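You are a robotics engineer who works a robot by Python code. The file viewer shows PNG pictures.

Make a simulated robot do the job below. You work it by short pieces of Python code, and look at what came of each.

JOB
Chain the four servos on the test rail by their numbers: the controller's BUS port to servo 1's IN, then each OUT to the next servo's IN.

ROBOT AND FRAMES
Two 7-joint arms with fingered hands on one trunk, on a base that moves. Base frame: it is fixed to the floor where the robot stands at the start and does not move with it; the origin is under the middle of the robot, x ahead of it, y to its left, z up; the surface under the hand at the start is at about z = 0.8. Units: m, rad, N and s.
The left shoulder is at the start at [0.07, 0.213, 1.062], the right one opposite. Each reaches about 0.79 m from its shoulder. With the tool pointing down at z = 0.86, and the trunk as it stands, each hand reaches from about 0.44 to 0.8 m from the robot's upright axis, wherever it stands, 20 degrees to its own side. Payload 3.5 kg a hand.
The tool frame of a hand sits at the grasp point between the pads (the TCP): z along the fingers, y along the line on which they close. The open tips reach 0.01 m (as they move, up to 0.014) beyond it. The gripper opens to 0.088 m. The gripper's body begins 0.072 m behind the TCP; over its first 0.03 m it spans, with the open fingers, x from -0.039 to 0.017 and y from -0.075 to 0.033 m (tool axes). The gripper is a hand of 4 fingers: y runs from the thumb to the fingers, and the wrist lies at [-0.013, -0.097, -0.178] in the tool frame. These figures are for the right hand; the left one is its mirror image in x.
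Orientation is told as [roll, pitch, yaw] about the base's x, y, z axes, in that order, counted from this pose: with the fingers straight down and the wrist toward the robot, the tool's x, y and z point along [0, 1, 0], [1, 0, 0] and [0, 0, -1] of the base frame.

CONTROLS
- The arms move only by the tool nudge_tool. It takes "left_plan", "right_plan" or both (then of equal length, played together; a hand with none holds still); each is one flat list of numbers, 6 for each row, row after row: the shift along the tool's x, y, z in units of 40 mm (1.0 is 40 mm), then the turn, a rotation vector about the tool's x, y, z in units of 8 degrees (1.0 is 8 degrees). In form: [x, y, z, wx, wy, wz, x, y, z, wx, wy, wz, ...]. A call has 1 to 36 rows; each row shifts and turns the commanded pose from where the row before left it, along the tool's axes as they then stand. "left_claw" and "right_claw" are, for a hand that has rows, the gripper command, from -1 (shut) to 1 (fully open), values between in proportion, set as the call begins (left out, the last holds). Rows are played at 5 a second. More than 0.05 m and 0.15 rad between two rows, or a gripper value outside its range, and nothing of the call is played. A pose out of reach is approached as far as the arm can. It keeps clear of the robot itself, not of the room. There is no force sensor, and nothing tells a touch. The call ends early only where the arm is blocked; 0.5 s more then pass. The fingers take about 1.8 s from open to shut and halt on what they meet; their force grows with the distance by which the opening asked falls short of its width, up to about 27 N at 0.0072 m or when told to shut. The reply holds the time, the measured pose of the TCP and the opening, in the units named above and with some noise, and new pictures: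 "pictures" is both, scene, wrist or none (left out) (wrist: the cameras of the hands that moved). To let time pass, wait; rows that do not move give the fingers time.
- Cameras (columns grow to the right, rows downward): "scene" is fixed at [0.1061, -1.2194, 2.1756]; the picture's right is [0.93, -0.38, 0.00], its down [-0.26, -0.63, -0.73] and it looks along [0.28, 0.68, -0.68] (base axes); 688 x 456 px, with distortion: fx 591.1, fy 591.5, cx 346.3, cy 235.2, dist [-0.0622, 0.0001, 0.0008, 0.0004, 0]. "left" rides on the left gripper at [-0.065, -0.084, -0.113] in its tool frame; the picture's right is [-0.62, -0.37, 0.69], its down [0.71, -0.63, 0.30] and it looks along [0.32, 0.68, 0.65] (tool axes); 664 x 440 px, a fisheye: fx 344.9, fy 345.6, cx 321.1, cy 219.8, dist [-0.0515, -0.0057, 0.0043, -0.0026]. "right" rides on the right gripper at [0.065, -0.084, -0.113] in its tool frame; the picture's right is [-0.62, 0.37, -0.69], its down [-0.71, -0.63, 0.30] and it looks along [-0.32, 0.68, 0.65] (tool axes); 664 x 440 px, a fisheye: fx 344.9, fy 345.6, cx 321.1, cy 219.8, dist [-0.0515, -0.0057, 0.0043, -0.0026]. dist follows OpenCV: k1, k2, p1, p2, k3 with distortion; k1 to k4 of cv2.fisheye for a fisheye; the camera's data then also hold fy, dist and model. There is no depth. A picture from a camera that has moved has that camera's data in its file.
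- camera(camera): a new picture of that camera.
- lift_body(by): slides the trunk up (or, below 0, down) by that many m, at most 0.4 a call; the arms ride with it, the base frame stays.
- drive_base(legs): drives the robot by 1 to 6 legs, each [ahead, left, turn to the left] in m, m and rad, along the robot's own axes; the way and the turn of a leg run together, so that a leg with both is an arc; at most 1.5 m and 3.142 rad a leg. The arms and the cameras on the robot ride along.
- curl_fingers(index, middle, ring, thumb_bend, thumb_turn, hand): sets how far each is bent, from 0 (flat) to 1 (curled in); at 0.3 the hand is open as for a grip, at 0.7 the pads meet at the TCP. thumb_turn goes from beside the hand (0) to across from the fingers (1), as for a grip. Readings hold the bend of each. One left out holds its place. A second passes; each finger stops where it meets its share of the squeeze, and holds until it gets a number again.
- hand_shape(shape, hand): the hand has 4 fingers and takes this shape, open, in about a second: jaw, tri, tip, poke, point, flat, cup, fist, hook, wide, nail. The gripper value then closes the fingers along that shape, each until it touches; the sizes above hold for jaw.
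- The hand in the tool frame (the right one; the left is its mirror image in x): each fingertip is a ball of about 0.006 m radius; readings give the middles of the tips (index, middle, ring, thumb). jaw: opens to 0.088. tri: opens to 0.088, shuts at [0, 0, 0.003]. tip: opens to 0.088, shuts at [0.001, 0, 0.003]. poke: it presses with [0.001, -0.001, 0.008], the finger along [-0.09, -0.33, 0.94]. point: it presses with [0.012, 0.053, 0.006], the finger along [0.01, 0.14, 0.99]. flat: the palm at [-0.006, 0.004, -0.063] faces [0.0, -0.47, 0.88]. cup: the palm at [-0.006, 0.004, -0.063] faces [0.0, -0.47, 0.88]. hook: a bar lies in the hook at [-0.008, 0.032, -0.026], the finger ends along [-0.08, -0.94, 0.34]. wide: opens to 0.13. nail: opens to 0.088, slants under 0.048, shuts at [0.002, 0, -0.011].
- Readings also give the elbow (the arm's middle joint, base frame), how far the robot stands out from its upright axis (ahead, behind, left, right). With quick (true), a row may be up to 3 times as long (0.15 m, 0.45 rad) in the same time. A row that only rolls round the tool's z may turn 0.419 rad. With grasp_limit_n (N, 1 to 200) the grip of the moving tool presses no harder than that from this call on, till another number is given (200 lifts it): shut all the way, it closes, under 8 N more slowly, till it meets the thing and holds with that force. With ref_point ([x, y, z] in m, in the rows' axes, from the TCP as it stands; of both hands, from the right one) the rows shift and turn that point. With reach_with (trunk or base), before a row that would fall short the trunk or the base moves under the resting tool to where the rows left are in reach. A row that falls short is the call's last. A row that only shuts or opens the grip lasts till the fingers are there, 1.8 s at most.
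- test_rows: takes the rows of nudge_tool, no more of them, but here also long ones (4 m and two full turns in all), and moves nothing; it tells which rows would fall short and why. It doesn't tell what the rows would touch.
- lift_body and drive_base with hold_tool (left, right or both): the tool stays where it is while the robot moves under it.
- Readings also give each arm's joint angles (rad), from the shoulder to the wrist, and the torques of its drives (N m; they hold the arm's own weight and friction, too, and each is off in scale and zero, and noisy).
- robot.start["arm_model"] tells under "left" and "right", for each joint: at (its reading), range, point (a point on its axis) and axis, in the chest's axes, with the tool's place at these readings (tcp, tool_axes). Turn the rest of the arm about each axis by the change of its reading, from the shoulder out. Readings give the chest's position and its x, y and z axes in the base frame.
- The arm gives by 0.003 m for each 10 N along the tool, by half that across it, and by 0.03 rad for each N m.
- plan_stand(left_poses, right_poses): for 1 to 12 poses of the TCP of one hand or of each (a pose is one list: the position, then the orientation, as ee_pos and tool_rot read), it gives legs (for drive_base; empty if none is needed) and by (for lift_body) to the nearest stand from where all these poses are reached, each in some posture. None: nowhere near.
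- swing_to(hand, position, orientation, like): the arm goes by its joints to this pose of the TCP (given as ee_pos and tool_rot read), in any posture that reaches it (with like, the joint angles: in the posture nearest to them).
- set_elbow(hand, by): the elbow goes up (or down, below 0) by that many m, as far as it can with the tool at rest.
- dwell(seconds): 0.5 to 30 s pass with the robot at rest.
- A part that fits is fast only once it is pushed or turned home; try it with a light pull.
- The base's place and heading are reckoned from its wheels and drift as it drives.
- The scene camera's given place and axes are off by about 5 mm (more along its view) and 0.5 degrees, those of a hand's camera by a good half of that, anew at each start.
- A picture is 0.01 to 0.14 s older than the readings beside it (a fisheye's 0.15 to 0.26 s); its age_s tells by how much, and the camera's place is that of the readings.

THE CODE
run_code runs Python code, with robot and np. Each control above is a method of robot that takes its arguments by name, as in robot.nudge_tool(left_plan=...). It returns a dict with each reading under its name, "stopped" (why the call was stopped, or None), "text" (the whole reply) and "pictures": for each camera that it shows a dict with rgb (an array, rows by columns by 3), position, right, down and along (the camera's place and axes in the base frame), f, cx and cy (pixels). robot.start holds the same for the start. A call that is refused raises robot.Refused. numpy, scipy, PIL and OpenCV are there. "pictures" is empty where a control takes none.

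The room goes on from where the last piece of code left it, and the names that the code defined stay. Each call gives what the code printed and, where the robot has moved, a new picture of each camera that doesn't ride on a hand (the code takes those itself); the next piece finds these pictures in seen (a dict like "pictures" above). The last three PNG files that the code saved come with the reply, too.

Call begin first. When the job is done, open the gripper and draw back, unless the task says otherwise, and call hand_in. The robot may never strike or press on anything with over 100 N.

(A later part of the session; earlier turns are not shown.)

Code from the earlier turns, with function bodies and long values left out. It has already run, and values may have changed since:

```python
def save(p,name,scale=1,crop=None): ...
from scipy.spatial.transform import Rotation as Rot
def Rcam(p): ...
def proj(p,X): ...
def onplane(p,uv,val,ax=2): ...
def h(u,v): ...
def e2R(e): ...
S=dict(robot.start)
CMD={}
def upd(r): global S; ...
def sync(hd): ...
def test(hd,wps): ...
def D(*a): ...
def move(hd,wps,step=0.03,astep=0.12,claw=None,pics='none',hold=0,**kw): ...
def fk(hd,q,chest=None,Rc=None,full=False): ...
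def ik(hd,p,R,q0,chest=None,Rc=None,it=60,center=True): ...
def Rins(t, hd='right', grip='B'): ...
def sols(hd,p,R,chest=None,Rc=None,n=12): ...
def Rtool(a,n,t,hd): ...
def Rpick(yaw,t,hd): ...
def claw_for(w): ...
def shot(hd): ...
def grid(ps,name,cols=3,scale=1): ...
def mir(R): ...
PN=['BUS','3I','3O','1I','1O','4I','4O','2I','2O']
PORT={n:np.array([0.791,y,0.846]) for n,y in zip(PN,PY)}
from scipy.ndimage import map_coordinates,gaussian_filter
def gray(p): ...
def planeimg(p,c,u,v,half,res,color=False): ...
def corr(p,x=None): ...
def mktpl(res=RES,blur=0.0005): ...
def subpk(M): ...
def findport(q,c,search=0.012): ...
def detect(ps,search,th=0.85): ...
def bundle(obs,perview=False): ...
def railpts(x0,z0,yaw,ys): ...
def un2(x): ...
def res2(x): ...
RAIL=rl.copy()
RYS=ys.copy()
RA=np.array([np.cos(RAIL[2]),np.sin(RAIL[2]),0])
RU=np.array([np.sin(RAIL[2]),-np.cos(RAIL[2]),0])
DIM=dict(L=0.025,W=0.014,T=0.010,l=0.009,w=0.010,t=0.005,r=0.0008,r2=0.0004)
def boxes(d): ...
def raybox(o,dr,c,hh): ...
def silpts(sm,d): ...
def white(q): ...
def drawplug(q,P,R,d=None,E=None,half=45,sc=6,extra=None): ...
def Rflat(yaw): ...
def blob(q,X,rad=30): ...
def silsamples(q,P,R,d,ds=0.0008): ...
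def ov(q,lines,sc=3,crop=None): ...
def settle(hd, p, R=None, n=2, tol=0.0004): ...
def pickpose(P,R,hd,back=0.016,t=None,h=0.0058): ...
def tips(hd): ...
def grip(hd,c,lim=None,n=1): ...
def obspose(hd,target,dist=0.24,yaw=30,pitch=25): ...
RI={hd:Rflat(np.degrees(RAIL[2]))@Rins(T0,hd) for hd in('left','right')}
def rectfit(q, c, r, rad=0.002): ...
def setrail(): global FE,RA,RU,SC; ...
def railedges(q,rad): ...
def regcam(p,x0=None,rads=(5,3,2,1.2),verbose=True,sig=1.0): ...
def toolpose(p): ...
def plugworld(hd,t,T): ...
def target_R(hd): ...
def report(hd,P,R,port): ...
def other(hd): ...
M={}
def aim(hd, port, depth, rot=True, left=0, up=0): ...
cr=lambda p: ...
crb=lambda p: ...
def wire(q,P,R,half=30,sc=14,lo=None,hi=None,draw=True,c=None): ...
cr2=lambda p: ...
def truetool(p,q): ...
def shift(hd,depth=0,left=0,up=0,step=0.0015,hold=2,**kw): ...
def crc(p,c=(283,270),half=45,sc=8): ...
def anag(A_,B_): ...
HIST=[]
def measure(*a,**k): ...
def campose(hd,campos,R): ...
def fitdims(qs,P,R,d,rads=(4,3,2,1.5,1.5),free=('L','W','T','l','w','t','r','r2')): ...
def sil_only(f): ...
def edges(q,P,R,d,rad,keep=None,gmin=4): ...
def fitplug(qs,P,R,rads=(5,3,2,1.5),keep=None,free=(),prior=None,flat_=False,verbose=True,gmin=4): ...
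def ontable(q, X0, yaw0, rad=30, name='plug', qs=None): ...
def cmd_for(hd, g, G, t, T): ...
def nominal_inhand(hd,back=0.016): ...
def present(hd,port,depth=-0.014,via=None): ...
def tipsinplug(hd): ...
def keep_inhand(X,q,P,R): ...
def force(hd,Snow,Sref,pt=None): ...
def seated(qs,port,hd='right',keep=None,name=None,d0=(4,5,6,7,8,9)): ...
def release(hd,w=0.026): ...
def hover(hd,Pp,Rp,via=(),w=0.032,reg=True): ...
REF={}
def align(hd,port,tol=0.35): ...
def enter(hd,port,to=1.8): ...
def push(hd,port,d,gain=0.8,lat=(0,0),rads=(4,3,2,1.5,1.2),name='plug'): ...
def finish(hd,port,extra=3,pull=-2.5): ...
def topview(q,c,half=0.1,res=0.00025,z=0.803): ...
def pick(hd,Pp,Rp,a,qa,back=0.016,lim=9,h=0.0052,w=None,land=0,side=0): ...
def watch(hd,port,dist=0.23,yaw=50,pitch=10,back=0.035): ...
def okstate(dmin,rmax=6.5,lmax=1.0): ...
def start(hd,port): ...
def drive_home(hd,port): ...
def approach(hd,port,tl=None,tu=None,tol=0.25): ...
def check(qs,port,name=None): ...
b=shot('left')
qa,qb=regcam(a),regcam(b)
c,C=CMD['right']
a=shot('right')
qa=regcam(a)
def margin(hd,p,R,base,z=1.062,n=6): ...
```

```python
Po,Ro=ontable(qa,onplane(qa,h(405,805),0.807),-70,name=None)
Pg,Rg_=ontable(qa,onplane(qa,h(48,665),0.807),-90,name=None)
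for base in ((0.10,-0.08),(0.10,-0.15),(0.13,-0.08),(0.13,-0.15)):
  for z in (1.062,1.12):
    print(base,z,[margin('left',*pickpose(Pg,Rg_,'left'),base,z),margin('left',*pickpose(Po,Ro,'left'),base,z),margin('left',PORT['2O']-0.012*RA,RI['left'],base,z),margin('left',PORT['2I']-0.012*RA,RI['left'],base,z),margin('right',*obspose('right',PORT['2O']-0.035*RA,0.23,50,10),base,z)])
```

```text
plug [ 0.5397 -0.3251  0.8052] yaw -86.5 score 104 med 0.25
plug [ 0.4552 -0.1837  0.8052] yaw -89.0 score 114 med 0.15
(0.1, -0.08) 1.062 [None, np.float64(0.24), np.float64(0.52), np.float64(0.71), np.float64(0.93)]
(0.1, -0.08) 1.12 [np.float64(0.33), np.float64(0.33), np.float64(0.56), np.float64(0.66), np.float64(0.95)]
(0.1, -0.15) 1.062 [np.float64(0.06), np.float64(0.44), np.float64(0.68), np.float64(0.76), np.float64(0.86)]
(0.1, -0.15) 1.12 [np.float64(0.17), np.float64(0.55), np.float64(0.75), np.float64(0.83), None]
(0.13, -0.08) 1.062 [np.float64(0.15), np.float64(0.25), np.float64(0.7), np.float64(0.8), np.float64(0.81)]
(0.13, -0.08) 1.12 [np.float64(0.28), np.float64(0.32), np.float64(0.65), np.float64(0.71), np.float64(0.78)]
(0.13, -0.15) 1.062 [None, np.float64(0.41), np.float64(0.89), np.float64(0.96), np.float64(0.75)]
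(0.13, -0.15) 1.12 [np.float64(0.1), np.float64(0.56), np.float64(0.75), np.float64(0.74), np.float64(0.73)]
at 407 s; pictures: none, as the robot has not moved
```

```python
def ride(r):
    upd(r);print('base',S['robot x, y, heading'],S['chest position'])
    for hd in('left','right'): sync(hd)
def reloc(ps,verbose=True):
    # planar shift of the rail model that makes the pictures' registration corrections vanish on average
    global RYS
    tot=np.zeros(3)
    for rads,sig in (((14,9,5,3,2,1.2),8),((4,2,1.2),3)):
        ds=[];ws=[]
        for p in ps:
            q=regcam(p,rads=rads,verbose=verbose,sig=sig)
            if q['nin']<80 or q['med']>0.2: continue
            q0=corr(p);dR=Rcam(q0)@Rcam(q).T;X,uv,nn,idx=railedges(q,1.2);c=X.mean(0)
            c2=q0['position']+dR@(c-q['position']);ds.append((c,c2,Rot.from_matrix(dR).as_rotvec()[2]))
        if not ds: print('reloc failed');return None
        ya=np.mean([d_[2] for d_ in ds]);Rz=Rflat(np.degrees(ya));tr=np.mean([c2-Rz@c for c,c2,_ in ds],0)
        print('  yaw mrad',round(ya*1e3,1),'shift at rail mm',np.round((Rz@PORT['1O']+tr-PORT['1O'])*1e3,1));tr[2]=0
        P_={n:Rz@PORT[n]+tr for n in PN};RAIL[2]+=ya;RYS=np.array([P_[n][1]/np.cos(RAIL[2]) for n in PN]);RAIL[0]=P_['1O'][0]+np.tan(RAIL[2])*P_['1O'][1];setrail()
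move('right',[([0.60,-0.10,0.98],e2R(D(0,-10,0)))])
move('left',[([0.60,0.33,0.98],e2R(D(0,-10,0)))])
ride(robot.lift_body(by=0.06));ride(robot.drive_base(legs=[[-0.03,-0.19,0]]))
a=shot('right');b=shot('left');grid([a,b],'a',2,1.3);reloc([a,b])
```

```text
right at [ 0.6031 -0.1026  0.9786] err mm [ 3.1 -2.6 -1.4] rot err deg [0.39 0.03 0.13] open 0.0237
left at [0.6007 0.3297 0.9805] err mm [ 0.7 -0.3  0.5] rot err deg [-0.11  0.03 -0.42] open 0.0075
base [0.1401, 0.0957, 0.001] [0.1435, 0.0981, 1.1207]
base [0.11, -0.0904, 0.004] [0.1125, -0.0898, 1.1202]
right reg n 242 242 med 0.07 dx mm [-0.4  2.7  0.3] mrad [2.4 1.  1.2] rects [6, 7, 8, 10, 11, 12]
left reg n 507 498 med 0.08 dx mm [ 1.8 -0.5 -0. ] mrad [ 2.  -0.7 -0.3] rects [1, 2, 3, 4, 5, 6, 7, 9, 10, 11, 12, 13]
  yaw mrad 0.2 shift at rail mm [0.2 1.6 0.5]
right reg n 242 242 med 0.07 dx mm [-1.   0.9 -0. ] mrad [1.3 0.2 0.6] rects [6, 7, 8, 10, 11, 12]
left reg n 507 499 med 0.08 dx mm [0.6 0.3 0.7] mrad [ 1.5 -0.5 -0.2] rects [1, 2, 3, 4, 5, 6, 7, 9, 10, 11, 12, 13]
  yaw mrad 0.1 shift at rail mm [-0.   0.   0.6]
at 415 s; pictures: scene, a.png
```

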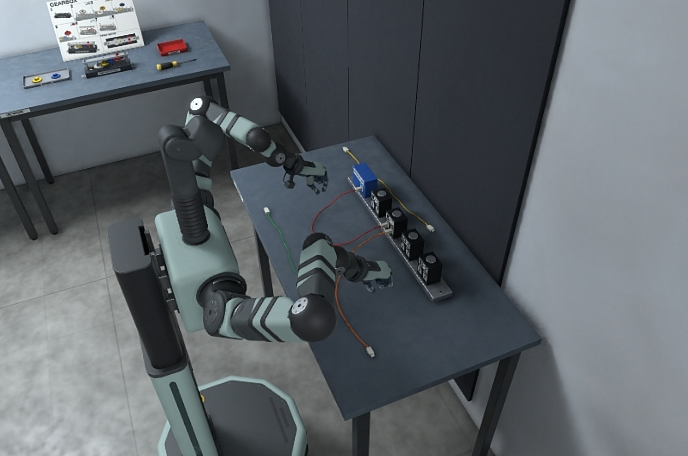

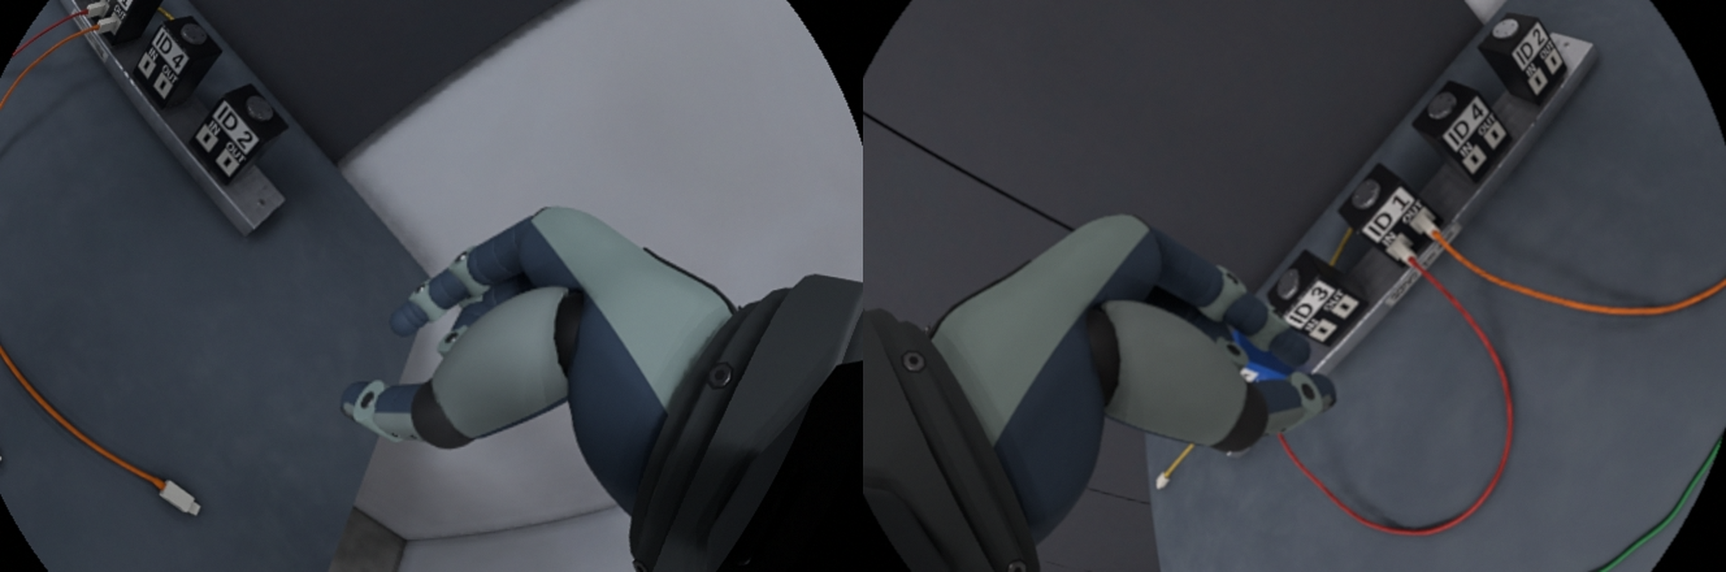

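```python
move('right',[([0.64,-0.46,1.04],e2R(D(0,-10,10)))])
g,G=pickpose(Pg,Rg_,'left')
test('left',[([0.55,0.0,0.95],G),(g+[0,0.02,0.08],G),(g,G),(g+[0,0,0.07],G),([0.62,-0.17,0.89],Rpick(-70,35,'left')),(PORT['2O']+[-0.08,0,0.03],RI['left']),(PORT['2O']-0.012*RA,RI['left'])]);
```

```text
right at [ 0.6397 -0.4572  1.0364] err mm [-0.3  2.8 -3.6] rot err deg [ 0.07 -0.07 -0.31] open 0.0237
every row is in reach
left fingertips at the last pose, as now bent (base frame): [[0.786, -0.153, 0.838], [0.755, -0.123, 0.85], [0.739, -0.125, 0.853], [0.784, -0.153, 0.857]]
at 418 s; pictures: scene
```

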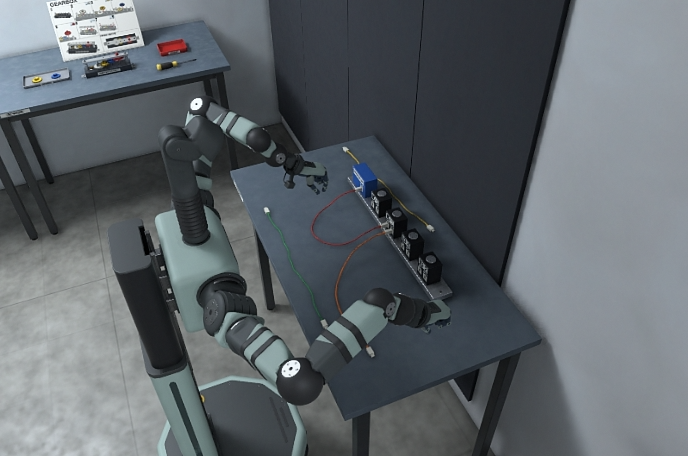

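```python
Pp,Rp,a,qa=hover('left',Pg,Rg_,[([0.55,0.0,0.95],G)])
print((truetool(a,qa)[0]-CMD['left'][0])*1e3,S['left_elbow'],S['left_joint angles']);CMD['left']=truetool(a,qa)
x=pick('left',Pp,Rp,a,qa,back=0.0165)
```

```text
left at [ 0.4557 -0.1484  0.8314] err mm [ 1.1 -0.2  1.4] rot err deg [ 0.11  0.   -0.06] open 0.0325
left reg n 457 443 med 0.07 dx mm [-0.2 -0.3  0.3] mrad [ 0.4 -0.4  1.1] rects [1, 2, 3, 4, 5, 6, 7, 8, 9, 10, 11, 12]
plug [ 0.4552 -0.1821  0.8052] yaw -89.2 score 134 med 0.25
[2.1127 0.8905 0.818 ] [0.465, 0.0944, 1.1917] [1.868, -0.028, 0.881, 2.34, 0.812, 1.08, 0.806]
true-cmd [0. 0. 0.]
left at [ 0.4537 -0.1639  0.8258] err mm [-1.3  0.1  0.4] rot err deg [-0.3   0.17 -0.31] open 0.0325
left at [ 0.4527 -0.1634  0.8095] err mm [-2.3  0.6  2.1] rot err deg [-0.53  0.17 -0.25] open 0.0335
open 0.0231 [-0.0008, 0.0189, 0.0048] [-0.0013, -0.0181, 0.0021] [ 0.4535 -0.1647  0.81  ]
open 0.0052 [-0.0012, 0.0102, 0.0032] [-0.0011, -0.0112, 0.0033] [ 0.4537 -0.1644  0.8098]
left at [ 0.4543 -0.1638  0.8377] err mm [-0.7  0.2  0.3] rot err deg [-0.3   0.17 -0.31] open 0.0073
at 429 s; pictures: scene, plug.png, pick.png
```

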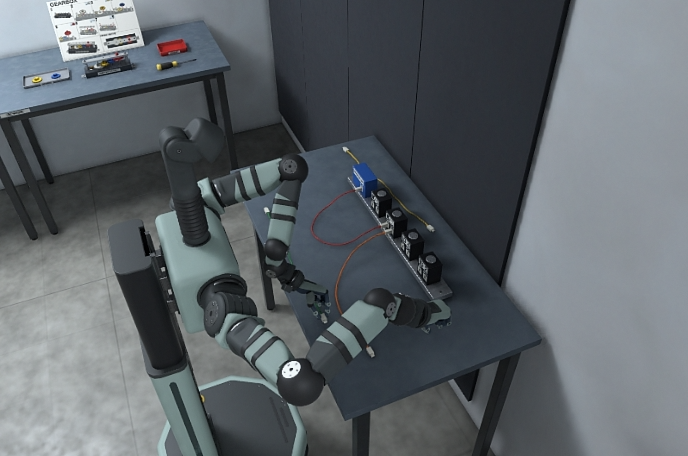

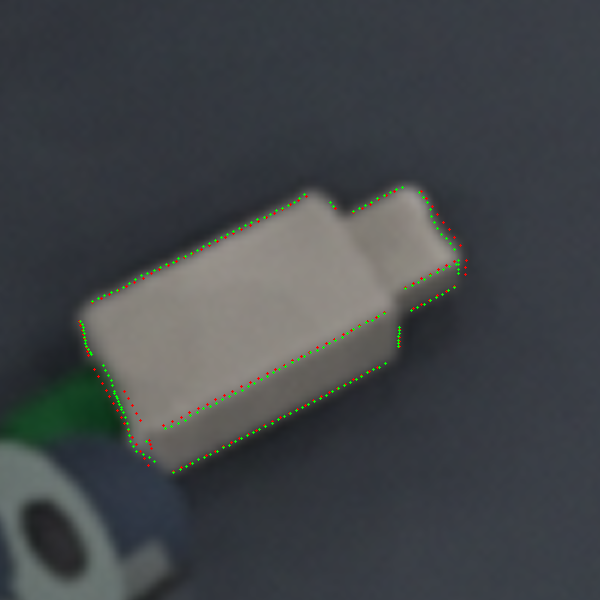

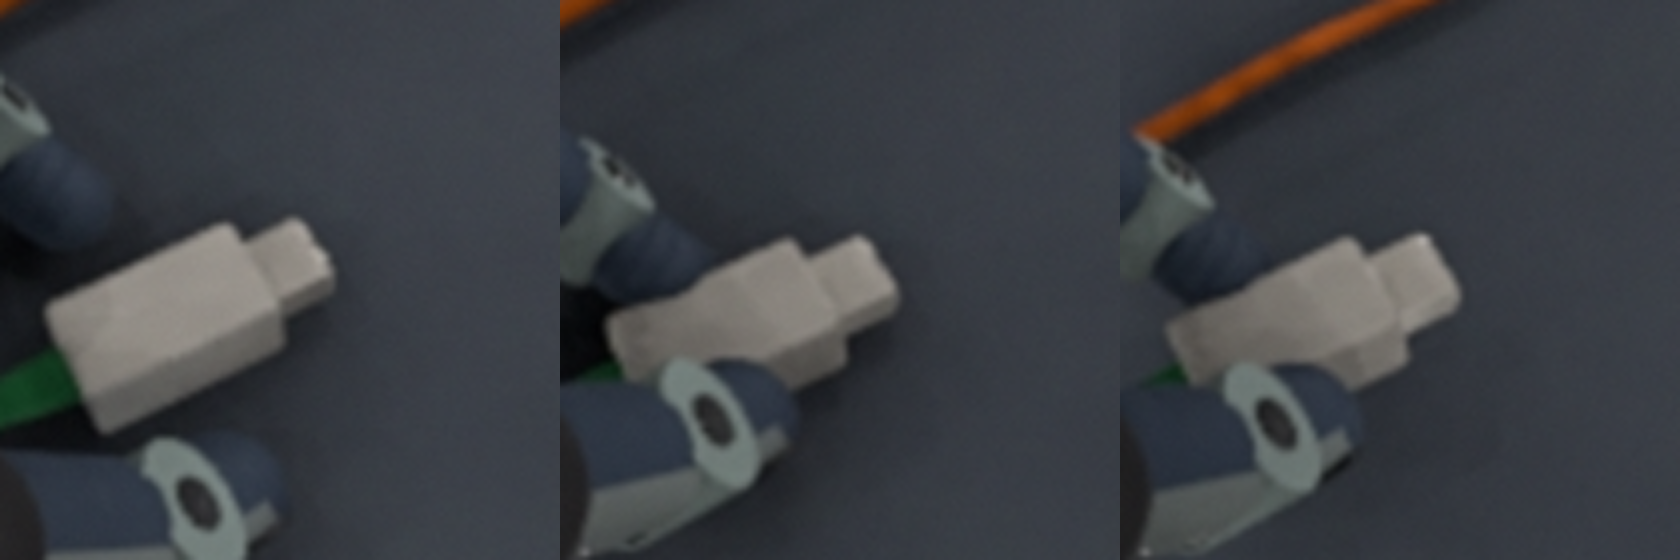

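```python
present('left','2O',-0.016,via=[([0.60,-0.16,0.89],Rpick(-70,35,'left'))])
watch('right','2O')
measure('left','2O',rads=(6,4,3,2,1.5,1.2),verbose=True);print(tipsinplug('left'))
grid([M['a'],M['b']],'a',2,1.3)
```

```text
left at [ 0.7401 -0.1503  0.8437] err mm [-0.4 -1.3 -1.9] rot err deg [-0.37  0.11 -0.12] open 0.0072
left at [ 0.7507 -0.1501  0.8449] err mm [-1.8 -1.2 -0.7] rot err deg [-0.43  0.12 -0.06] open 0.0065
right at [ 0.7495 -0.2641  0.8678] err mm [ 0.5  1.6 -0.6] rot err deg [ 0.27 -0.08  0.33] open 0.0036
left reg n 176 175 med 0.09 dx mm [ 0.9 -0.8 -1.6] mrad [-0.9  0.8 -1.3] rects [6, 7, 8, 11, 12]
right reg n 232 231 med 0.08 dx mm [0.5 0.3 0. ] mrad [-1.3  0.2 -0.8] rects [4, 5, 6, 7, 8, 11, 12]
n [69, 140] med res 0.27 inl 0.81
n [69, 140] shift in hand mm [-0.7 -2.8  1. ] deg [-3.4 -1.3 -2.8] true-read mm [2.2 0.1 0.4] read-cmd [-2.3 -0.1 -1.2]
nose vs slot: depth -16.86 left -3.23 up 0.32 mm | roll -3.8 pitch -1.2 yaw -3.0 deg
[[-15.8186  11.0209   2.7064]
 [-15.7469 -10.9671   3.4502]]
at 443 s; pictures: scene, plug.png, a.png
```

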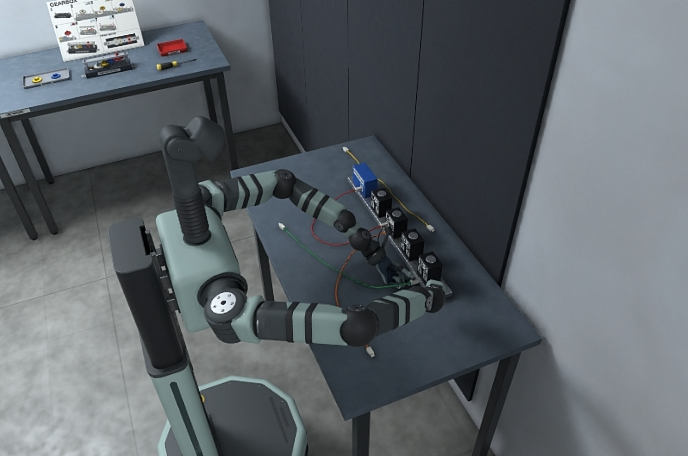

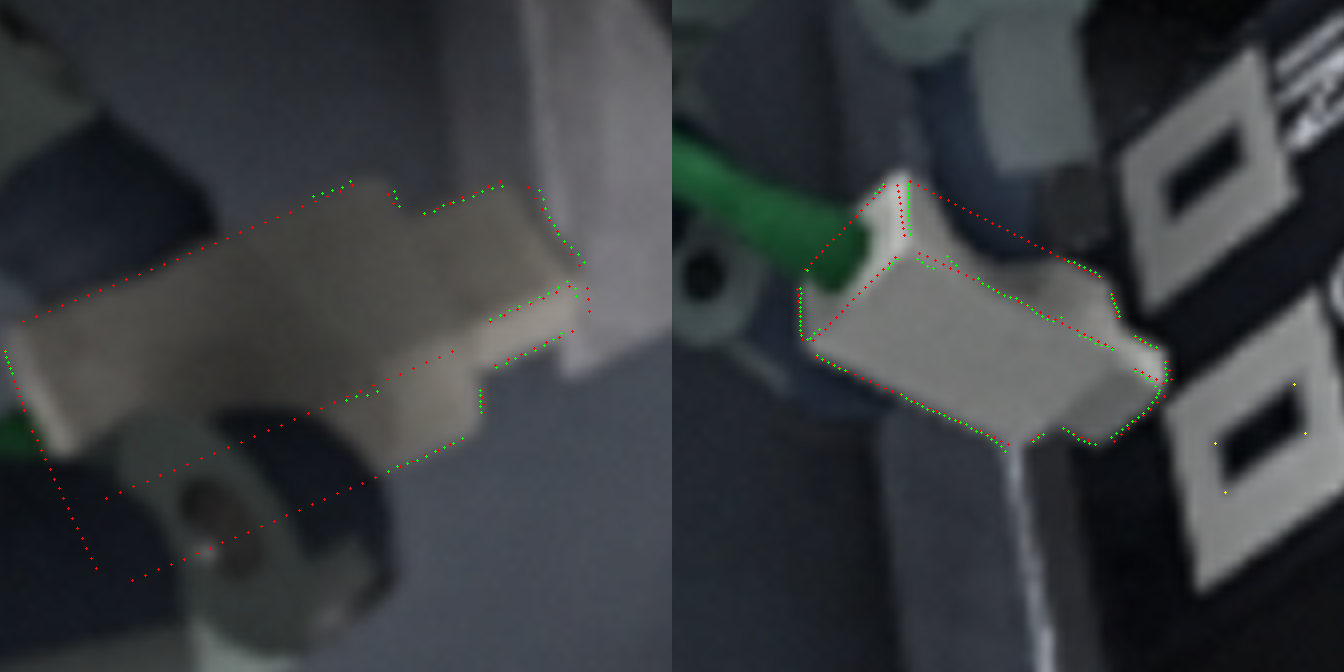

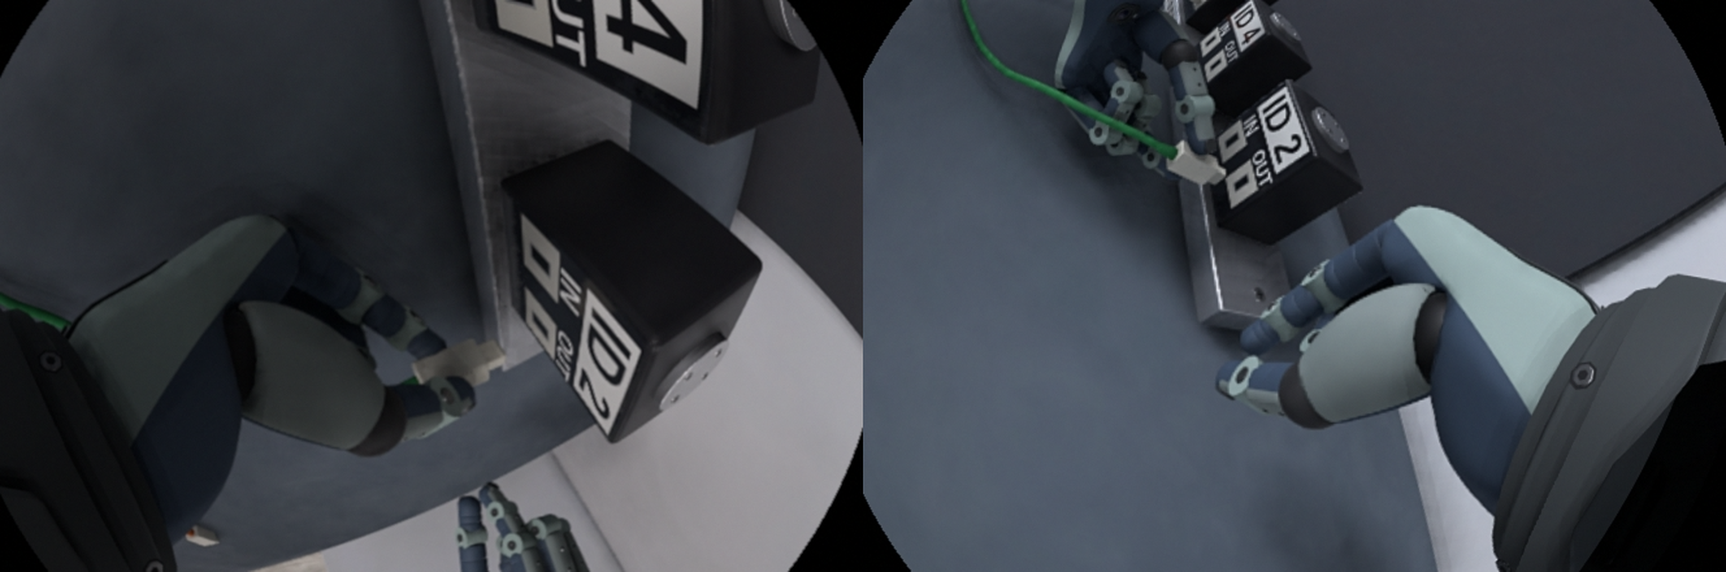

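```python
def start(hd,port):
    if not align(hd,port): return False
    enter(hd,port)
    if not okstate(-0.4,lmax=0.9): return False
    push(hd,port,2,name='p1')
    if not okstate(0.7): return False
    push(hd,port,2.5,gain=0.6)
    return okstate(1.0)
def finish(hd,port,pull=-2.5):
    ob=other(hd);extra=float(np.clip((13-M['F'][0])/1.8,0.5,3.5))
    shift(hd,extra,0,0,step=0.0015,hold=0);b=shot(ob);F=force(hd,S,REF[hd])[0];print('home force',F)
    d1,_=check([regcam(b,verbose=False)],port)
    for k in range(8):
        st=float(np.clip((F[0]-pull)/2.2,1.0,5));shift(hd,-st,0,0,step=0.0025,hold=1);F=force(hd,S,REF[hd])[0];print('  F',F)
        if F[0]<pull: break
    b=shot(ob);F=force(hd,S,REF[hd])[0];print('pull force',F)
    d2,_=check([regcam(b,verbose=False)],port,'plug')
    if d2<7.3: print('BACKED OUT?');return False
    shift(hd,float(np.clip(-F[0]/2+0.7,0,3)),0,0,step=0.003,hold=0)
    release(hd)
    a=shot(hd);b=shot(ob);qa,qb=regcam(a,verbose=False),regcam(b,verbose=False);check([qa],port);check([qa,qb],port,'plug');grid([a,b],'a',2,1.3);return True
ok=start('left','2O') and drive_home('left','2O');print(ok)
```

```text
left at [ 0.7614 -0.1463  0.8461] err mm [-1.6  0.5 -0.3] rot err deg [-0.17  0.05 -0.19] open 0.0065
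weak registration 50 0.14842044056782422 185 0.08370562604967977
n [64, 49] shift in hand mm [-0.4  0.4  0.3] deg [ 1.9 -0.8  1.1] true-read mm [-0.6 -9.7  1.4] read-cmd [-1.8  0.4 -0.2]
nose vs slot: depth -8.85 left -8.74 up 2.75 mm | roll 2.0 pitch -0.9 yaw 0.9 deg
left at [ 0.7691 -0.1383  0.8431] err mm [ 0.4 -0.3 -0.7] rot err deg [-0.16  0.02 -0.08] open 0.0065
n [58, 126] shift in hand mm [ 0.1 -0.5 -0.3] deg [-0.1 -0.1 -1.9] true-read mm [-0.4  0.1 -0.7] read-cmd [ 0.3 -0.3 -0.8]
nose vs slot: depth -0.47 left 8.30 up -2.94 mm | roll 2.0 pitch -0.9 yaw -1.0 deg
left at [ 0.7656 -0.1468  0.8469] err mm [-0.7 -0.5 -0. ] rot err deg [-0.22  0.02 -0.19] open 0.0065
n [61, 135] shift in hand mm [ 0.2  0.  -0.2] deg [-1.4  1.4  0.8] true-read mm [ 0.9  0.8 -0.8] read-cmd [-0.8 -0.6 -0.2]
nose vs slot: depth -2.55 left 0.48 up 0.25 mm | roll 0.7 pitch 0.4 yaw -0.2 deg
left at [ 0.7655 -0.1476  0.8472] err mm [-0.4 -0.8  0.3] rot err deg [-0.17  0.03 -0.19] open 0.0065
n [66, 129] shift in hand mm [-0.2 -0.2  0.1] deg [ 0.2 -0.2 -0.6] true-read mm [-0.   0.8 -1.4] read-cmd [-0.5 -1.   0.3]
nose vs slot: depth -3.72 left -0.62 up 0.26 mm | roll 0.9 pitch 0.2 yaw -0.9 deg
left at [ 0.766  -0.1473  0.8471] err mm [-0.6 -1.1  0.3] rot err deg [-0.18  0.06 -0.25] open 0.0065
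NOT ALIGNED
False
at 452 s; pictures: scene, p1.png
```

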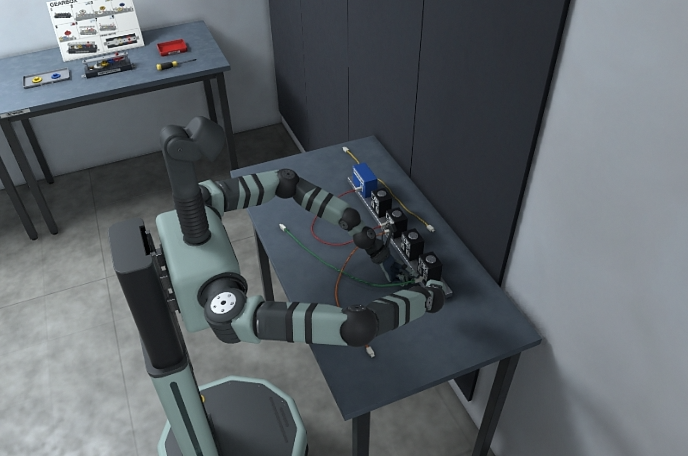

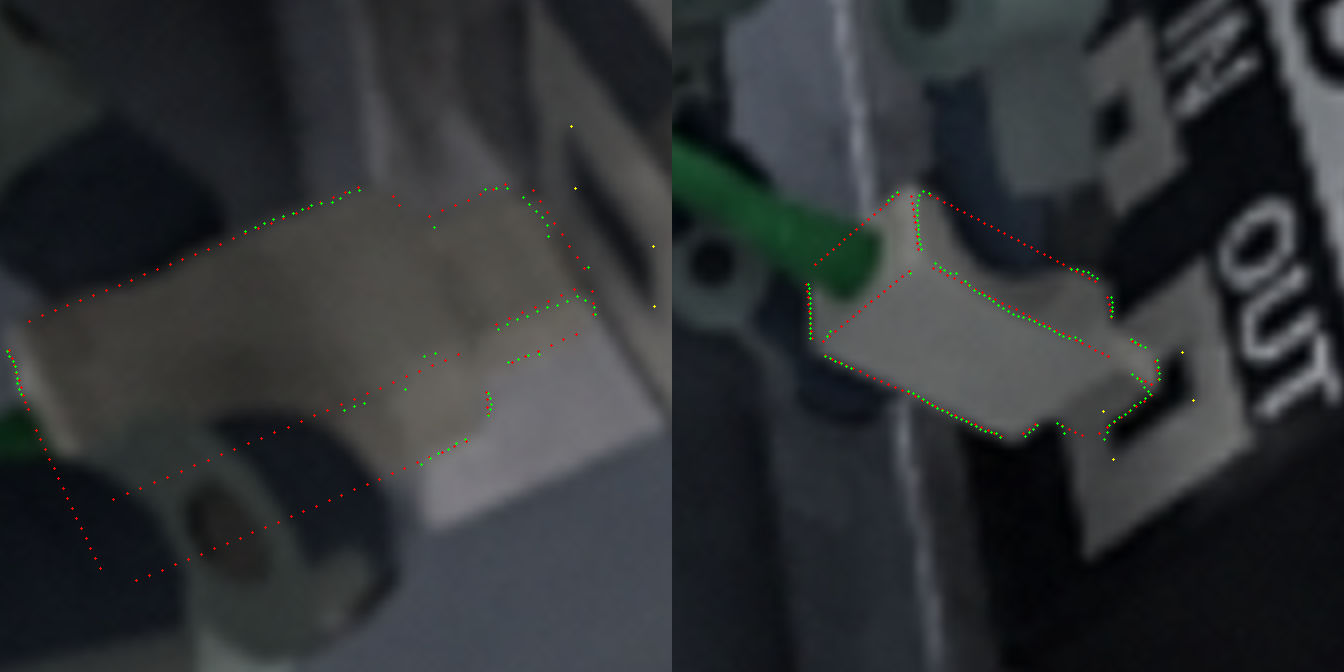

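```python
_regcam=regcam
def regcam(p,x0=None,rads=None,verbose=True,sig=1.0):
    if rads is not None: return _regcam(p,x0,rads,verbose,sig)
    best=None
    for rr,sg in (((5,3,2,1.2),1.0),((3,2,1.2),0.5),((8,5,3,2,1.2),0.3)):
        try: q=_regcam(p,x0,rr,False,sg)
        except Exception as ex: continue
        if sg!=1.0: q=_regcam(p,q['x'],(1.5,1.2),False,1.0)
        if best is None or q['nin']>best['nin']: best=q
        if q['nin']>140 and q['med']<0.13 and np.linalg.norm(q['x'][:3])<0.004: break
    if verbose: print(p['hd'],'reg',best['nin'],'med',round(best['med'],2),'dx mm',np.round(best['x'][:3]*1e3,1))
    return best
print([regcam(h_['a'])['nin'] for h_ in HIST[-4:]])
def align(hd,port,tl=0.0,tu=0.2,tol=0.4):
    for trial in range(3):
        c,C=aim(hd,port,-0.0055,rot=np.abs(M['rv']).max()>1.5,left=tl*1e-3,up=tu*1e-3)
        move(hd,[(c-0.004*RA,C),(c,C)],step=0.002,astep=0.015,hold=0)
        for k in range(5):
            e,rv=measure(hd,port,rads=(3,2,1.5,1.2),name='p1');dl,du=tl+e@RU*1e3,tu-e[2]*1e3;d=e@RA*1e3
            if np.linalg.norm(M['t']-toolpose(M['a'])[0])>0.005 or np.hypot(dl,du)>4: print('doubtful measure');return False
            if d<-1.5: REF[hd]=M['a']['S']
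            if np.abs(rv).max()>3.5: break
            if d>-2.6 and np.hypot(dl,du)<tol: return True
            if d>-1.0: break
            g_=0.9 if k==0 else 0.7
            shift(hd,max(0.5*(-1.0-d),0.5),g_*dl,g_*du,step=0.001,hold=0)
    print('NOT ALIGNED');return False
measure('left','2O',name=None)
ok=start('left','2O') and drive_home('left','2O');print(ok)
```

```text
left reg 170 med 0.11 dx mm [ 1.6 -2.  -1.6]
left reg 162 med 0.08 dx mm [ 1.  -0.9 -0.9]
left reg 161 med 0.1 dx mm [ 1.3 -0.7 -0.3]
left reg 164 med 0.1 dx mm [-0.5 -0.5 -0.2]
[170, 162, 161, 164]
n [62, 136] shift in hand mm [-0.1  0.  -0. ] deg [-1.3  0.  -0. ] true-read mm [1.6 0.6 0.5] read-cmd [-2.2 -0.9 -1.5]
nose vs slot: depth -3.15 left -0.13 up 0.30 mm | roll -0.4 pitch 0.2 yaw -0.9 deg
left at [ 0.7638 -0.1473  0.8444] err mm [-0.4 -1.2 -2.3] rot err deg [-0.17  0.05 -0.25] open 0.0065
n [73, 135] shift in hand mm [0.2 0.  0.1] deg [ 1.  -0.7  0. ] true-read mm [0.4 1.4 0.7] read-cmd [-0.6 -1.4 -2.1]
nose vs slot: depth -4.95 left 0.31 up -0.01 mm | roll 0.6 pitch -0.5 yaw -0.9 deg
left at [ 0.7644 -0.1459  0.8438] err mm [-1.8  0.4 -3.1] rot err deg [-0.06  0.08 -0.31] open 0.0065
n [59, 128] shift in hand mm [-0.2 -0.  -0.1] deg [ 0.1  0.5 -0.2] true-read mm [ 1.4 -0.2  1.5] read-cmd [-1.7  0.3 -3.1]
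nose vs slot: depth -3.23 left 0.22 up -0.15 mm | roll 0.7 pitch 0.0 yaw -1.0 deg
left at [ 0.7675 -0.1469  0.8446] err mm [ 0.2 -0.4 -2.6] rot err deg [-0.07  0.09 -0.19] open 0.0065
n [74, 134] shift in hand mm [ 0.1 -0.1 -0. ] deg [-0.3 -0.5 -0.1] true-read mm [-0.   0.1  0.7] read-cmd [-0.  -0.6 -2.5]
nose vs slot: depth -1.77 left -0.71 up -0.03 mm | roll 0.3 pitch -0.5 yaw -1.1 deg
left at [ 0.7658 -0.146   0.8475] err mm [-2.  -0.   0.2] rot err deg [-0.12  0.06 -0.25] open 0.0065
n [73, 134] shift in hand mm [-0.3 -0.   0. ] deg [-0.2  0.1 -0.2] true-read mm [ 2.1 -0.5 -1.1] read-cmd [-1.9  0.1  0.3]
nose vs slot: depth -1.31 left -0.16 up 1.10 mm | roll 0.2 pitch -0.5 yaw -1.3 deg
left at [ 0.767  -0.1473  0.8464] err mm [-1.3 -1.5 -0.3] rot err deg [-0.12  0.07 -0.25] open 0.0065
n [70, 129] shift in hand mm [ 0.1 -0.1 -0. ] deg [-0.6  0.1 -0.1] true-read mm [ 1.1  1.6 -1. ] read-cmd [-1.3 -1.6 -0.3]
nose vs slot: depth -1.19 left 0.37 up -0.04 mm | roll -0.4 pitch -0.4 yaw -1.4 deg
left at [ 0.7673 -0.1478  0.8465] err mm [-1.5 -1.7 -0.4] rot err deg [-0.12  0.07 -0.25] open 0.0065
left at [ 0.7628 -0.1471  0.8449] err mm [-1.7 -0.6 -2.2] rot err deg [-0.12  0.08 -0.36] open 0.0065
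n [79, 131] shift in hand mm [0.4 0.2 0. ] deg [ 0.4 -0.   0.8] true-read mm [1.2 0.7 0.4] read-cmd [-1.9 -0.8 -1.9]
nose vs slot: depth -5.05 left -0.03 up 0.24 mm | roll 0.0 pitch -0.4 yaw -0.6 deg
left at [ 0.764  -0.1464  0.8466] err mm [-2.6  0.1 -0.5] rot err deg [-0.12  0.06 -0.31] open 0.0065
n [68, 129] shift in hand mm [-0.3 -0.2 -0. ] deg [ 0.6  0.3 -0.8] true-read mm [ 1.1 -1.   0.6] read-cmd [-2.   0.8 -2.1]
nose vs slot: depth -3.48 left -0.47 up 0.18 mm | roll 0.6 pitch -0.2 yaw -1.5 deg
left at [ 0.7665 -0.146   0.8449] err mm [-1.3  0.1 -2.2] rot err deg [-0.23  0.04 -0.25] open 0.0062
n [72, 124] shift in hand mm [ 0.3  0.2 -0.4] deg [-1.1  1.2  0. ] true-read mm [-0.1  0.8 -0.4] read-cmd [-0.1 -0.8 -1.3]
nose vs slot: depth -1.25 left 0.25 up -0.62 mm | roll -0.5 pitch 1.1 yaw -1.5 deg
left at [ 0.7678 -0.1469  0.8459] err mm [-0.5 -0.6 -1.8] rot err deg [-0.06  0.08 -0.25] open 0.0062
n [70, 129] shift in hand mm [-0.1 -0.   0.1] deg [-0.7 -0.5  0.6] true-read mm [-0.   0.8 -0.3] read-cmd [-0.6 -0.6 -1.9]
nose vs slot: depth -1.30 left 0.36 up -0.39 mm | roll -1.1 pitch 0.6 yaw -0.9 deg
left at [ 0.7671 -0.1469  0.846 ] err mm [-1.7 -0.4 -2.1] rot err deg [-0.18  0.06 -0.25] open 0.0062
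n [64, 123] shift in hand mm [-0.2  0.2 -0.3] deg [-0.6  1.3  1.4] true-read mm [1.  0.4 0.3] read-cmd [-1.7 -0.4 -1.9]
nose vs slot: depth -1.05 left 0.34 up 0.24 mm | roll -1.8 pitch 1.8 yaw 0.5 deg
left at [ 0.7705 -0.1469  0.8461] err mm [-1.1 -0.1 -1.9] rot err deg [-0.24  0.06 -0.25] open 0.0062
n [56, 91] shift in hand mm [-0.3 -0.1  0.2] deg [ 3.1 -2.2 -1.2] true-read mm [-0.7  0.1  0.4] read-cmd [-0.8  0.2 -2. ]
nose vs slot: depth 0.67 left 0.02 up 0.65 mm | roll 1.3 pitch -0.4 yaw -0.8 deg
force [1.8 0.  0.5] [[-14.972    9.4278   2.3121]
 [-14.9304 -10.9278   3.052 ]]
left at [ 0.7698 -0.1483  0.8467] err mm [-3.9 -1.3 -1.5] rot err deg [-0.14  0.13 -0.25] open 0.0058
n [51, 104] shift in hand mm [-0.5  0.4  0.3] deg [ 1.9 -4.6  1.5] true-read mm [ 1.4  0.9 -0.7] read-cmd [-3.8 -1.2 -1.6]
nose vs slot: depth 1.26 left -0.18 up 1.08 mm | roll 3.2 pitch -4.8 yaw 0.7 deg
force [ 5.6 -1.  -0.1] tips [[-13.0, 10.9, 2.7], [-14.3, -10.8, 2.5]]
left at [ 0.7716 -0.1471  0.8457] err mm [-4.6 -0.2 -3.6] rot err deg [-0.22  0.16 -0.25] open 0.0066
n [41, 99] shift in hand mm [-0.8  0.1  0. ] deg [-2.6 -1.7 -1.1] true-read mm [ 0.7  0.3 -0.3] read-cmd [-4.5 -0.5 -3.4]
nose vs slot: depth 1.59 left -0.05 up 0.94 mm | roll 0.7 pitch -6.4 yaw -0.4 deg
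force [ 7.5 -0.9  2.2] tips [[-12.7, 9.7, 2.6], [-12.8, -10.4, 2.6]]
left at [ 0.7717 -0.1477  0.8452] err mm [-7.5 -0.8 -5.3] rot err deg [-0.08  0.43 -0.64] open 0.0066
n [44, 101] shift in hand mm [-0.6  0.  -0.4] deg [-0.3  0.7  0.3] true-read mm [1.5 0.4 0.8] read-cmd [-7.5 -0.7 -5.3]
nose vs slot: depth 1.73 left -0.19 up 0.79 mm | roll 0.3 pitch -5.5 yaw -0.3 deg
force [11.7 -1.7  2.6] tips [[-13.3, 10.6, 2.4], [-12.2, -10.6, 2.6]]
HALT
False
at 472 s; pictures: scene, plug.png, p1.png
```

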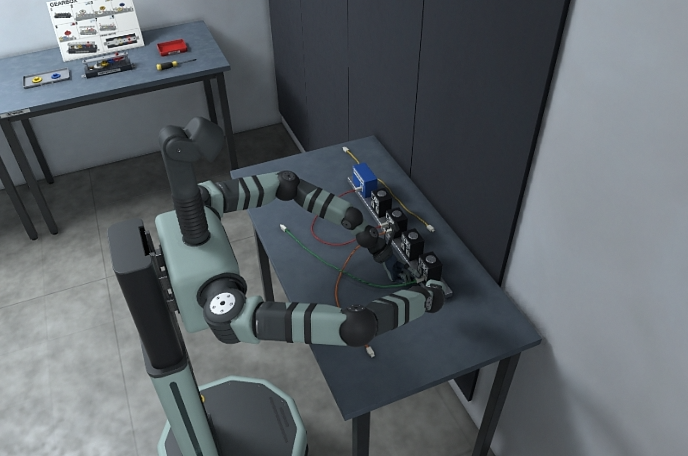

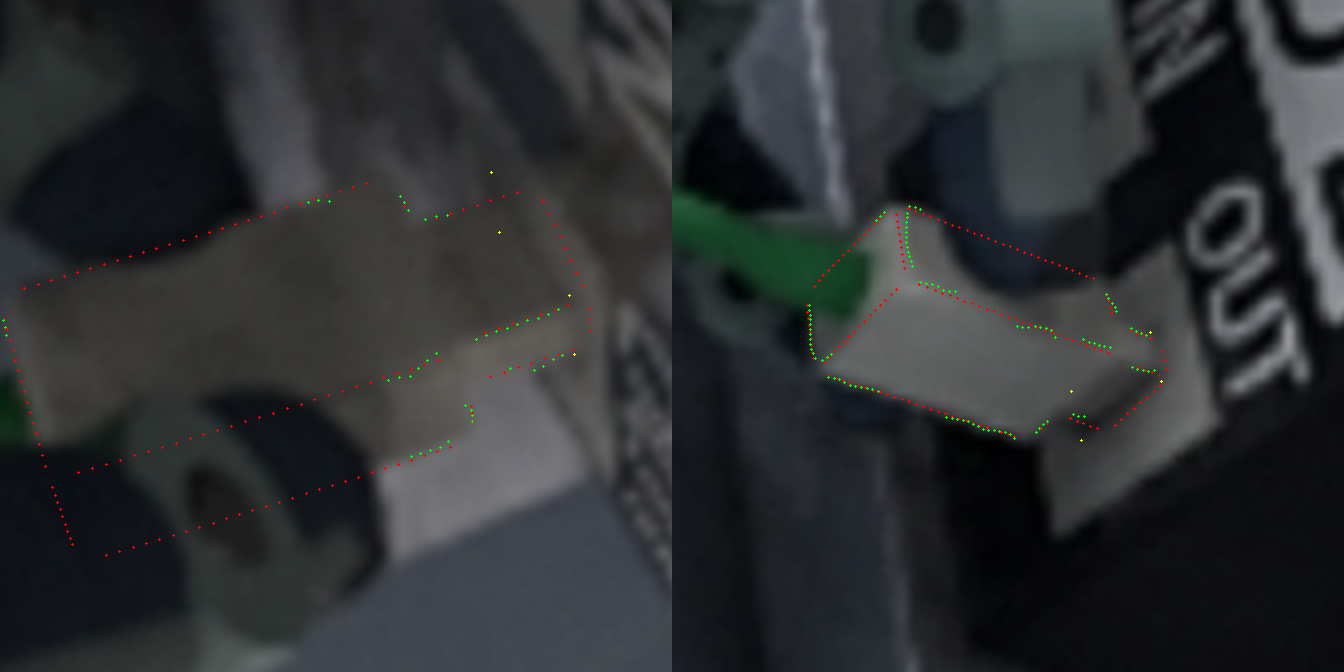

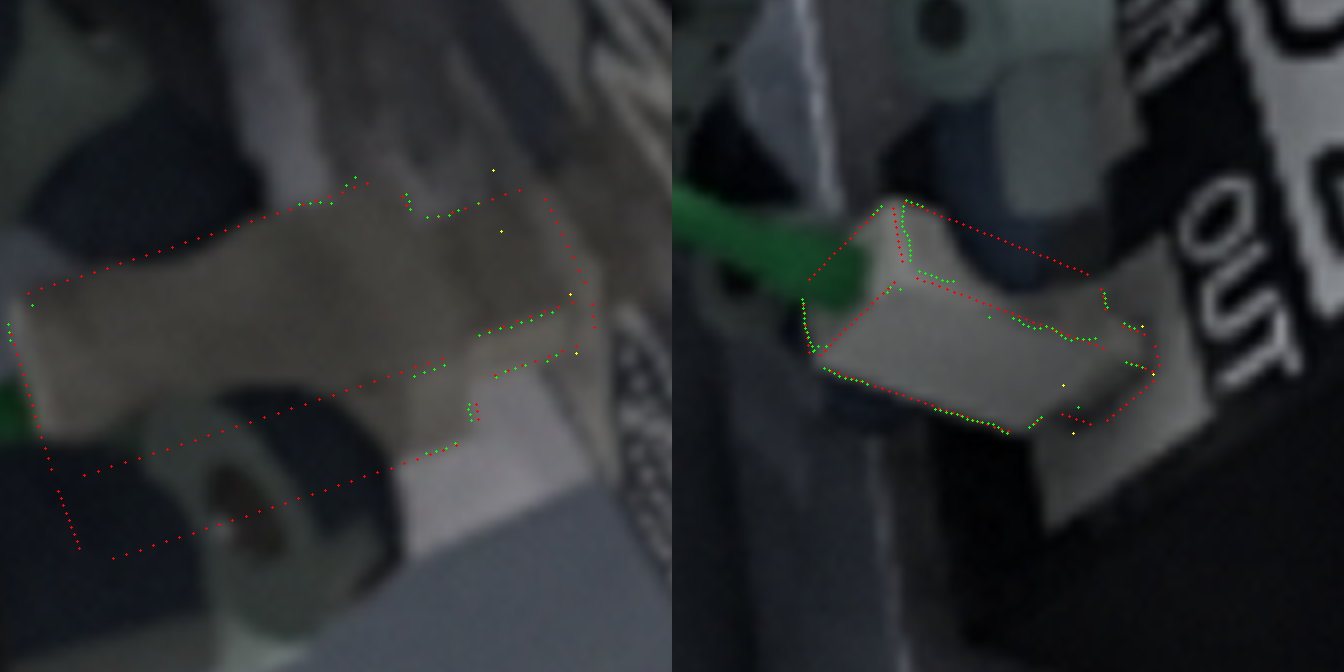

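```python
shift('left',-8,0,-2.5,step=0.003,hold=0);shift('left',-7,0,-0.5,step=0.003,hold=0)
measure('left','2O',rads=(5,4,3,2,1.5,1.2));print(force('left',S,REF['left'])[0],tipsinplug('left'))
```

```text
left at [ 0.7705 -0.1473  0.8475] err mm [-0.7 -0.3 -0.5] rot err deg [-0.16  0.02 -0.25] open 0.007
left at [ 0.7626 -0.146   0.8463] err mm [-1.6  1.1 -1.2] rot err deg [-0.17  0.03 -0.19] open 0.0049
n [66, 125] shift in hand mm [ 2.7 -0.6 -0.3] deg [-3.3  9.5 -1.9] true-read mm [ 1.7 -0.4 -0.3] read-cmd [-1.6  1.1 -1.3]
nose vs slot: depth -4.39 left 0.09 up -0.82 mm | roll -3.1 pitch 3.6 yaw -1.6 deg
[ 0.4 -0.2 -0.4] [[-15.2405  10.5865   2.4545]
 [-15.4458 -11.4543   2.3098]]
at 474 s; pictures: scene, plug.png
```

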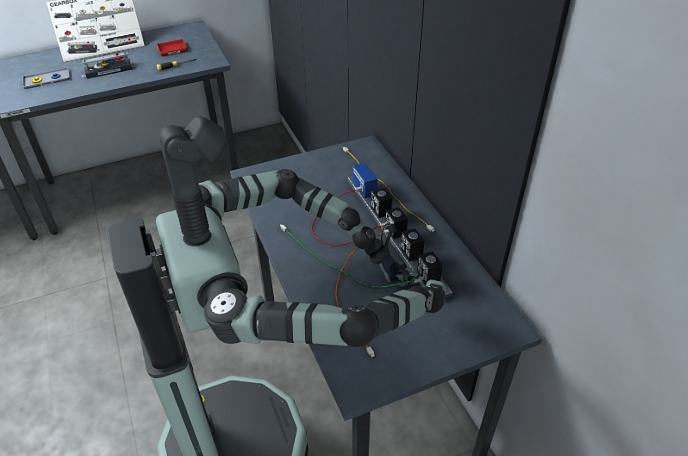

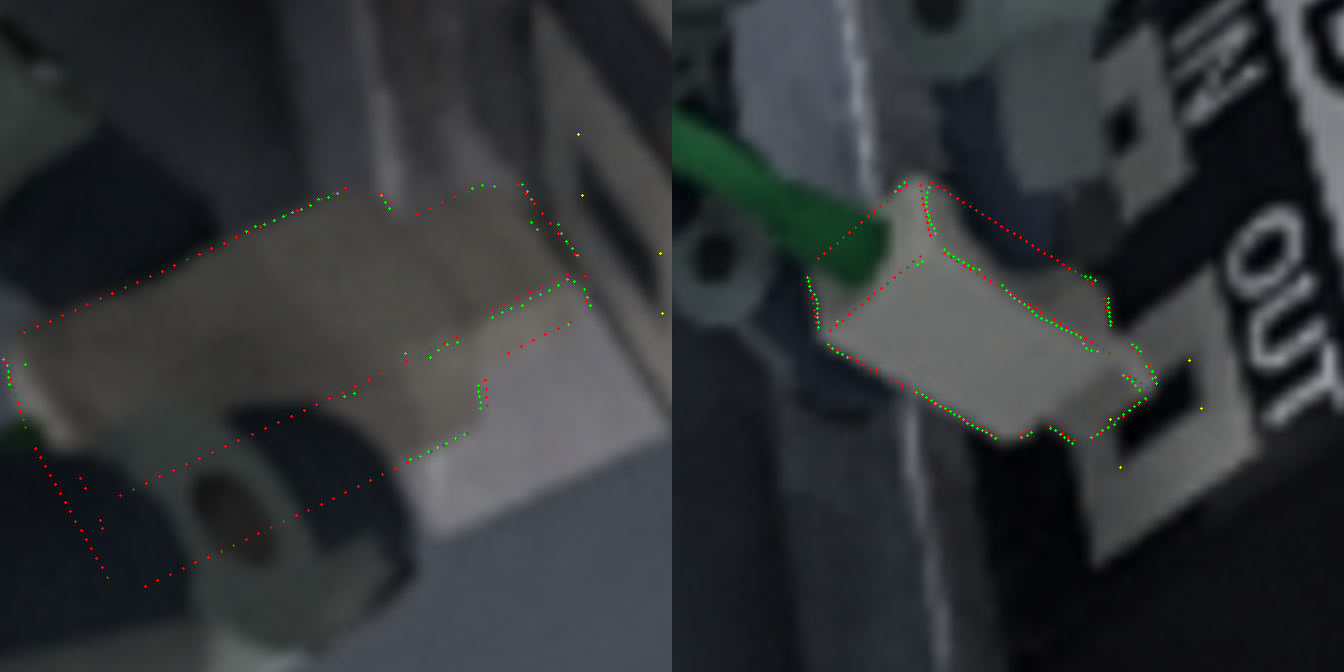

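```python
PRE=np.array([0,2.0,0])
def aim(hd,port,depth,rot=True,left=0,up=0):
    P,R,t,T=M['P'],M['R'],M['t'],M['T'];dR=Rot.from_rotvec(PRE,degrees=True).as_matrix()@target_R(hd)@R.T if rot else np.eye(3)
    tip=P+DIM['l']*R[:,0];t2=PORT[port]+depth*RA-left*RU+[0,0,up]+dR@(t-tip)
    c,C=CMD[hd];return c+t2-t,dR@C
def align(hd,port,tl=0.0,tu=0.1,tol=0.4):
    for trial in range(3):
        c,C=aim(hd,port,-0.006,rot=np.abs(M['rv']-PRE).max()>1.5,left=tl*1e-3,up=tu*1e-3)
        move(hd,[(c-0.004*RA,C),(c,C)],step=0.002,astep=0.015,hold=0)
        for k in range(5):
            e,rv=measure(hd,port,rads=(3,2,1.5,1.2),name='p1');dl,du=tl+e@RU*1e3,tu-e[2]*1e3;d=e@RA*1e3
            if np.linalg.norm(M['t']-toolpose(M['a'])[0])>0.005 or np.hypot(dl,du)>4: print('doubtful measure');return False
            if d<-1.5: REF[hd]=M['a']['S']
            if np.abs(rv-PRE).max()>3: break
            if k>0 and np.hypot(dl,du)<tol: M['fix']=(0.5*dl,0.5*du);return True
            if d>-1.6: break
            g_=0.9 if k==0 else 0.6
            shift(hd,max(0.45*(-1.5-d),0.5),g_*dl,g_*du,step=0.001,hold=0)
    print('NOT ALIGNED');return False
def enter(hd,port,to=2.0):
    e=M['e'];shift(hd,to-e@RA*1e3,*M['fix'],step=0.001,hold=0)
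    measure(hd,port,rads=(3,2,1.5,1.2));M['F']=force(hd,S,REF[hd])[0];print('force',M['F'])
if align('left','2O'):
    enter('left','2O')
    if okstate(-0.4,lmax=0.9): push('left','2O',2.5,gain=0.3,name='p1')
```

```text
left at [ 0.7609 -0.1475  0.8465] err mm [-1.5  0.4 -1.5] rot err deg [-0.15  0.08 -0.39] open 0.0052
n [71, 117] shift in hand mm [ 0.4 -0.6  0.6] deg [ 1.5 -4.2 -1.3] true-read mm [ 1.7  0.2 -0.2] read-cmd [-1.6  0.2 -1.3]
nose vs slot: depth -5.69 left -1.11 up 1.47 mm | roll 1.5 pitch -2.3 yaw -1.4 deg
left at [ 0.7604 -0.1476  0.8469] err mm [-1.6 -0.1 -1.6] rot err deg [-0.14  0.11  0.07] open 0.0051
n [58, 109] shift in hand mm [ 0.7 -0.   0.3] deg [3.6 0.9 4.3] true-read mm [ 1.2 -0.3 -0.4] read-cmd [-1.3  0.5 -1.3]
nose vs slot: depth -5.48 left 0.39 up 0.12 mm | roll 3.7 pitch 3.0 yaw 4.6 deg
left at [ 0.7609 -0.146   0.8455] err mm [-0.9 -0.3 -2.1] rot err deg [-0.06  0.01  0.25] open 0.0063
n [58, 93] shift in hand mm [1.3 0.3 0.8] deg [-1.5 -2.6 -1.4] true-read mm [0.9 0.5 0.3] read-cmd [-0.9 -0.2 -1.9]
nose vs slot: depth -4.55 left 0.28 up 1.38 mm | roll -1.4 pitch -0.7 yaw -1.3 deg
left at [ 0.7633 -0.1466  0.8447] err mm [ 0.1 -0.7 -1.8] rot err deg [-0.06  0.01  0.13] open 0.0063
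n [44, 109] shift in hand mm [-1.2  0.7 -1.2] deg [1.  6.3 4.7] true-read mm [0.2 0.5 0.1] read-cmd [-0.3 -0.5 -1.7]
nose vs slot: depth -4.50 left 1.16 up -1.82 mm | roll -0.4 pitch 5.6 yaw 3.5 deg
NOT ALIGNED
at 483 s; pictures: scene, p1.png
```

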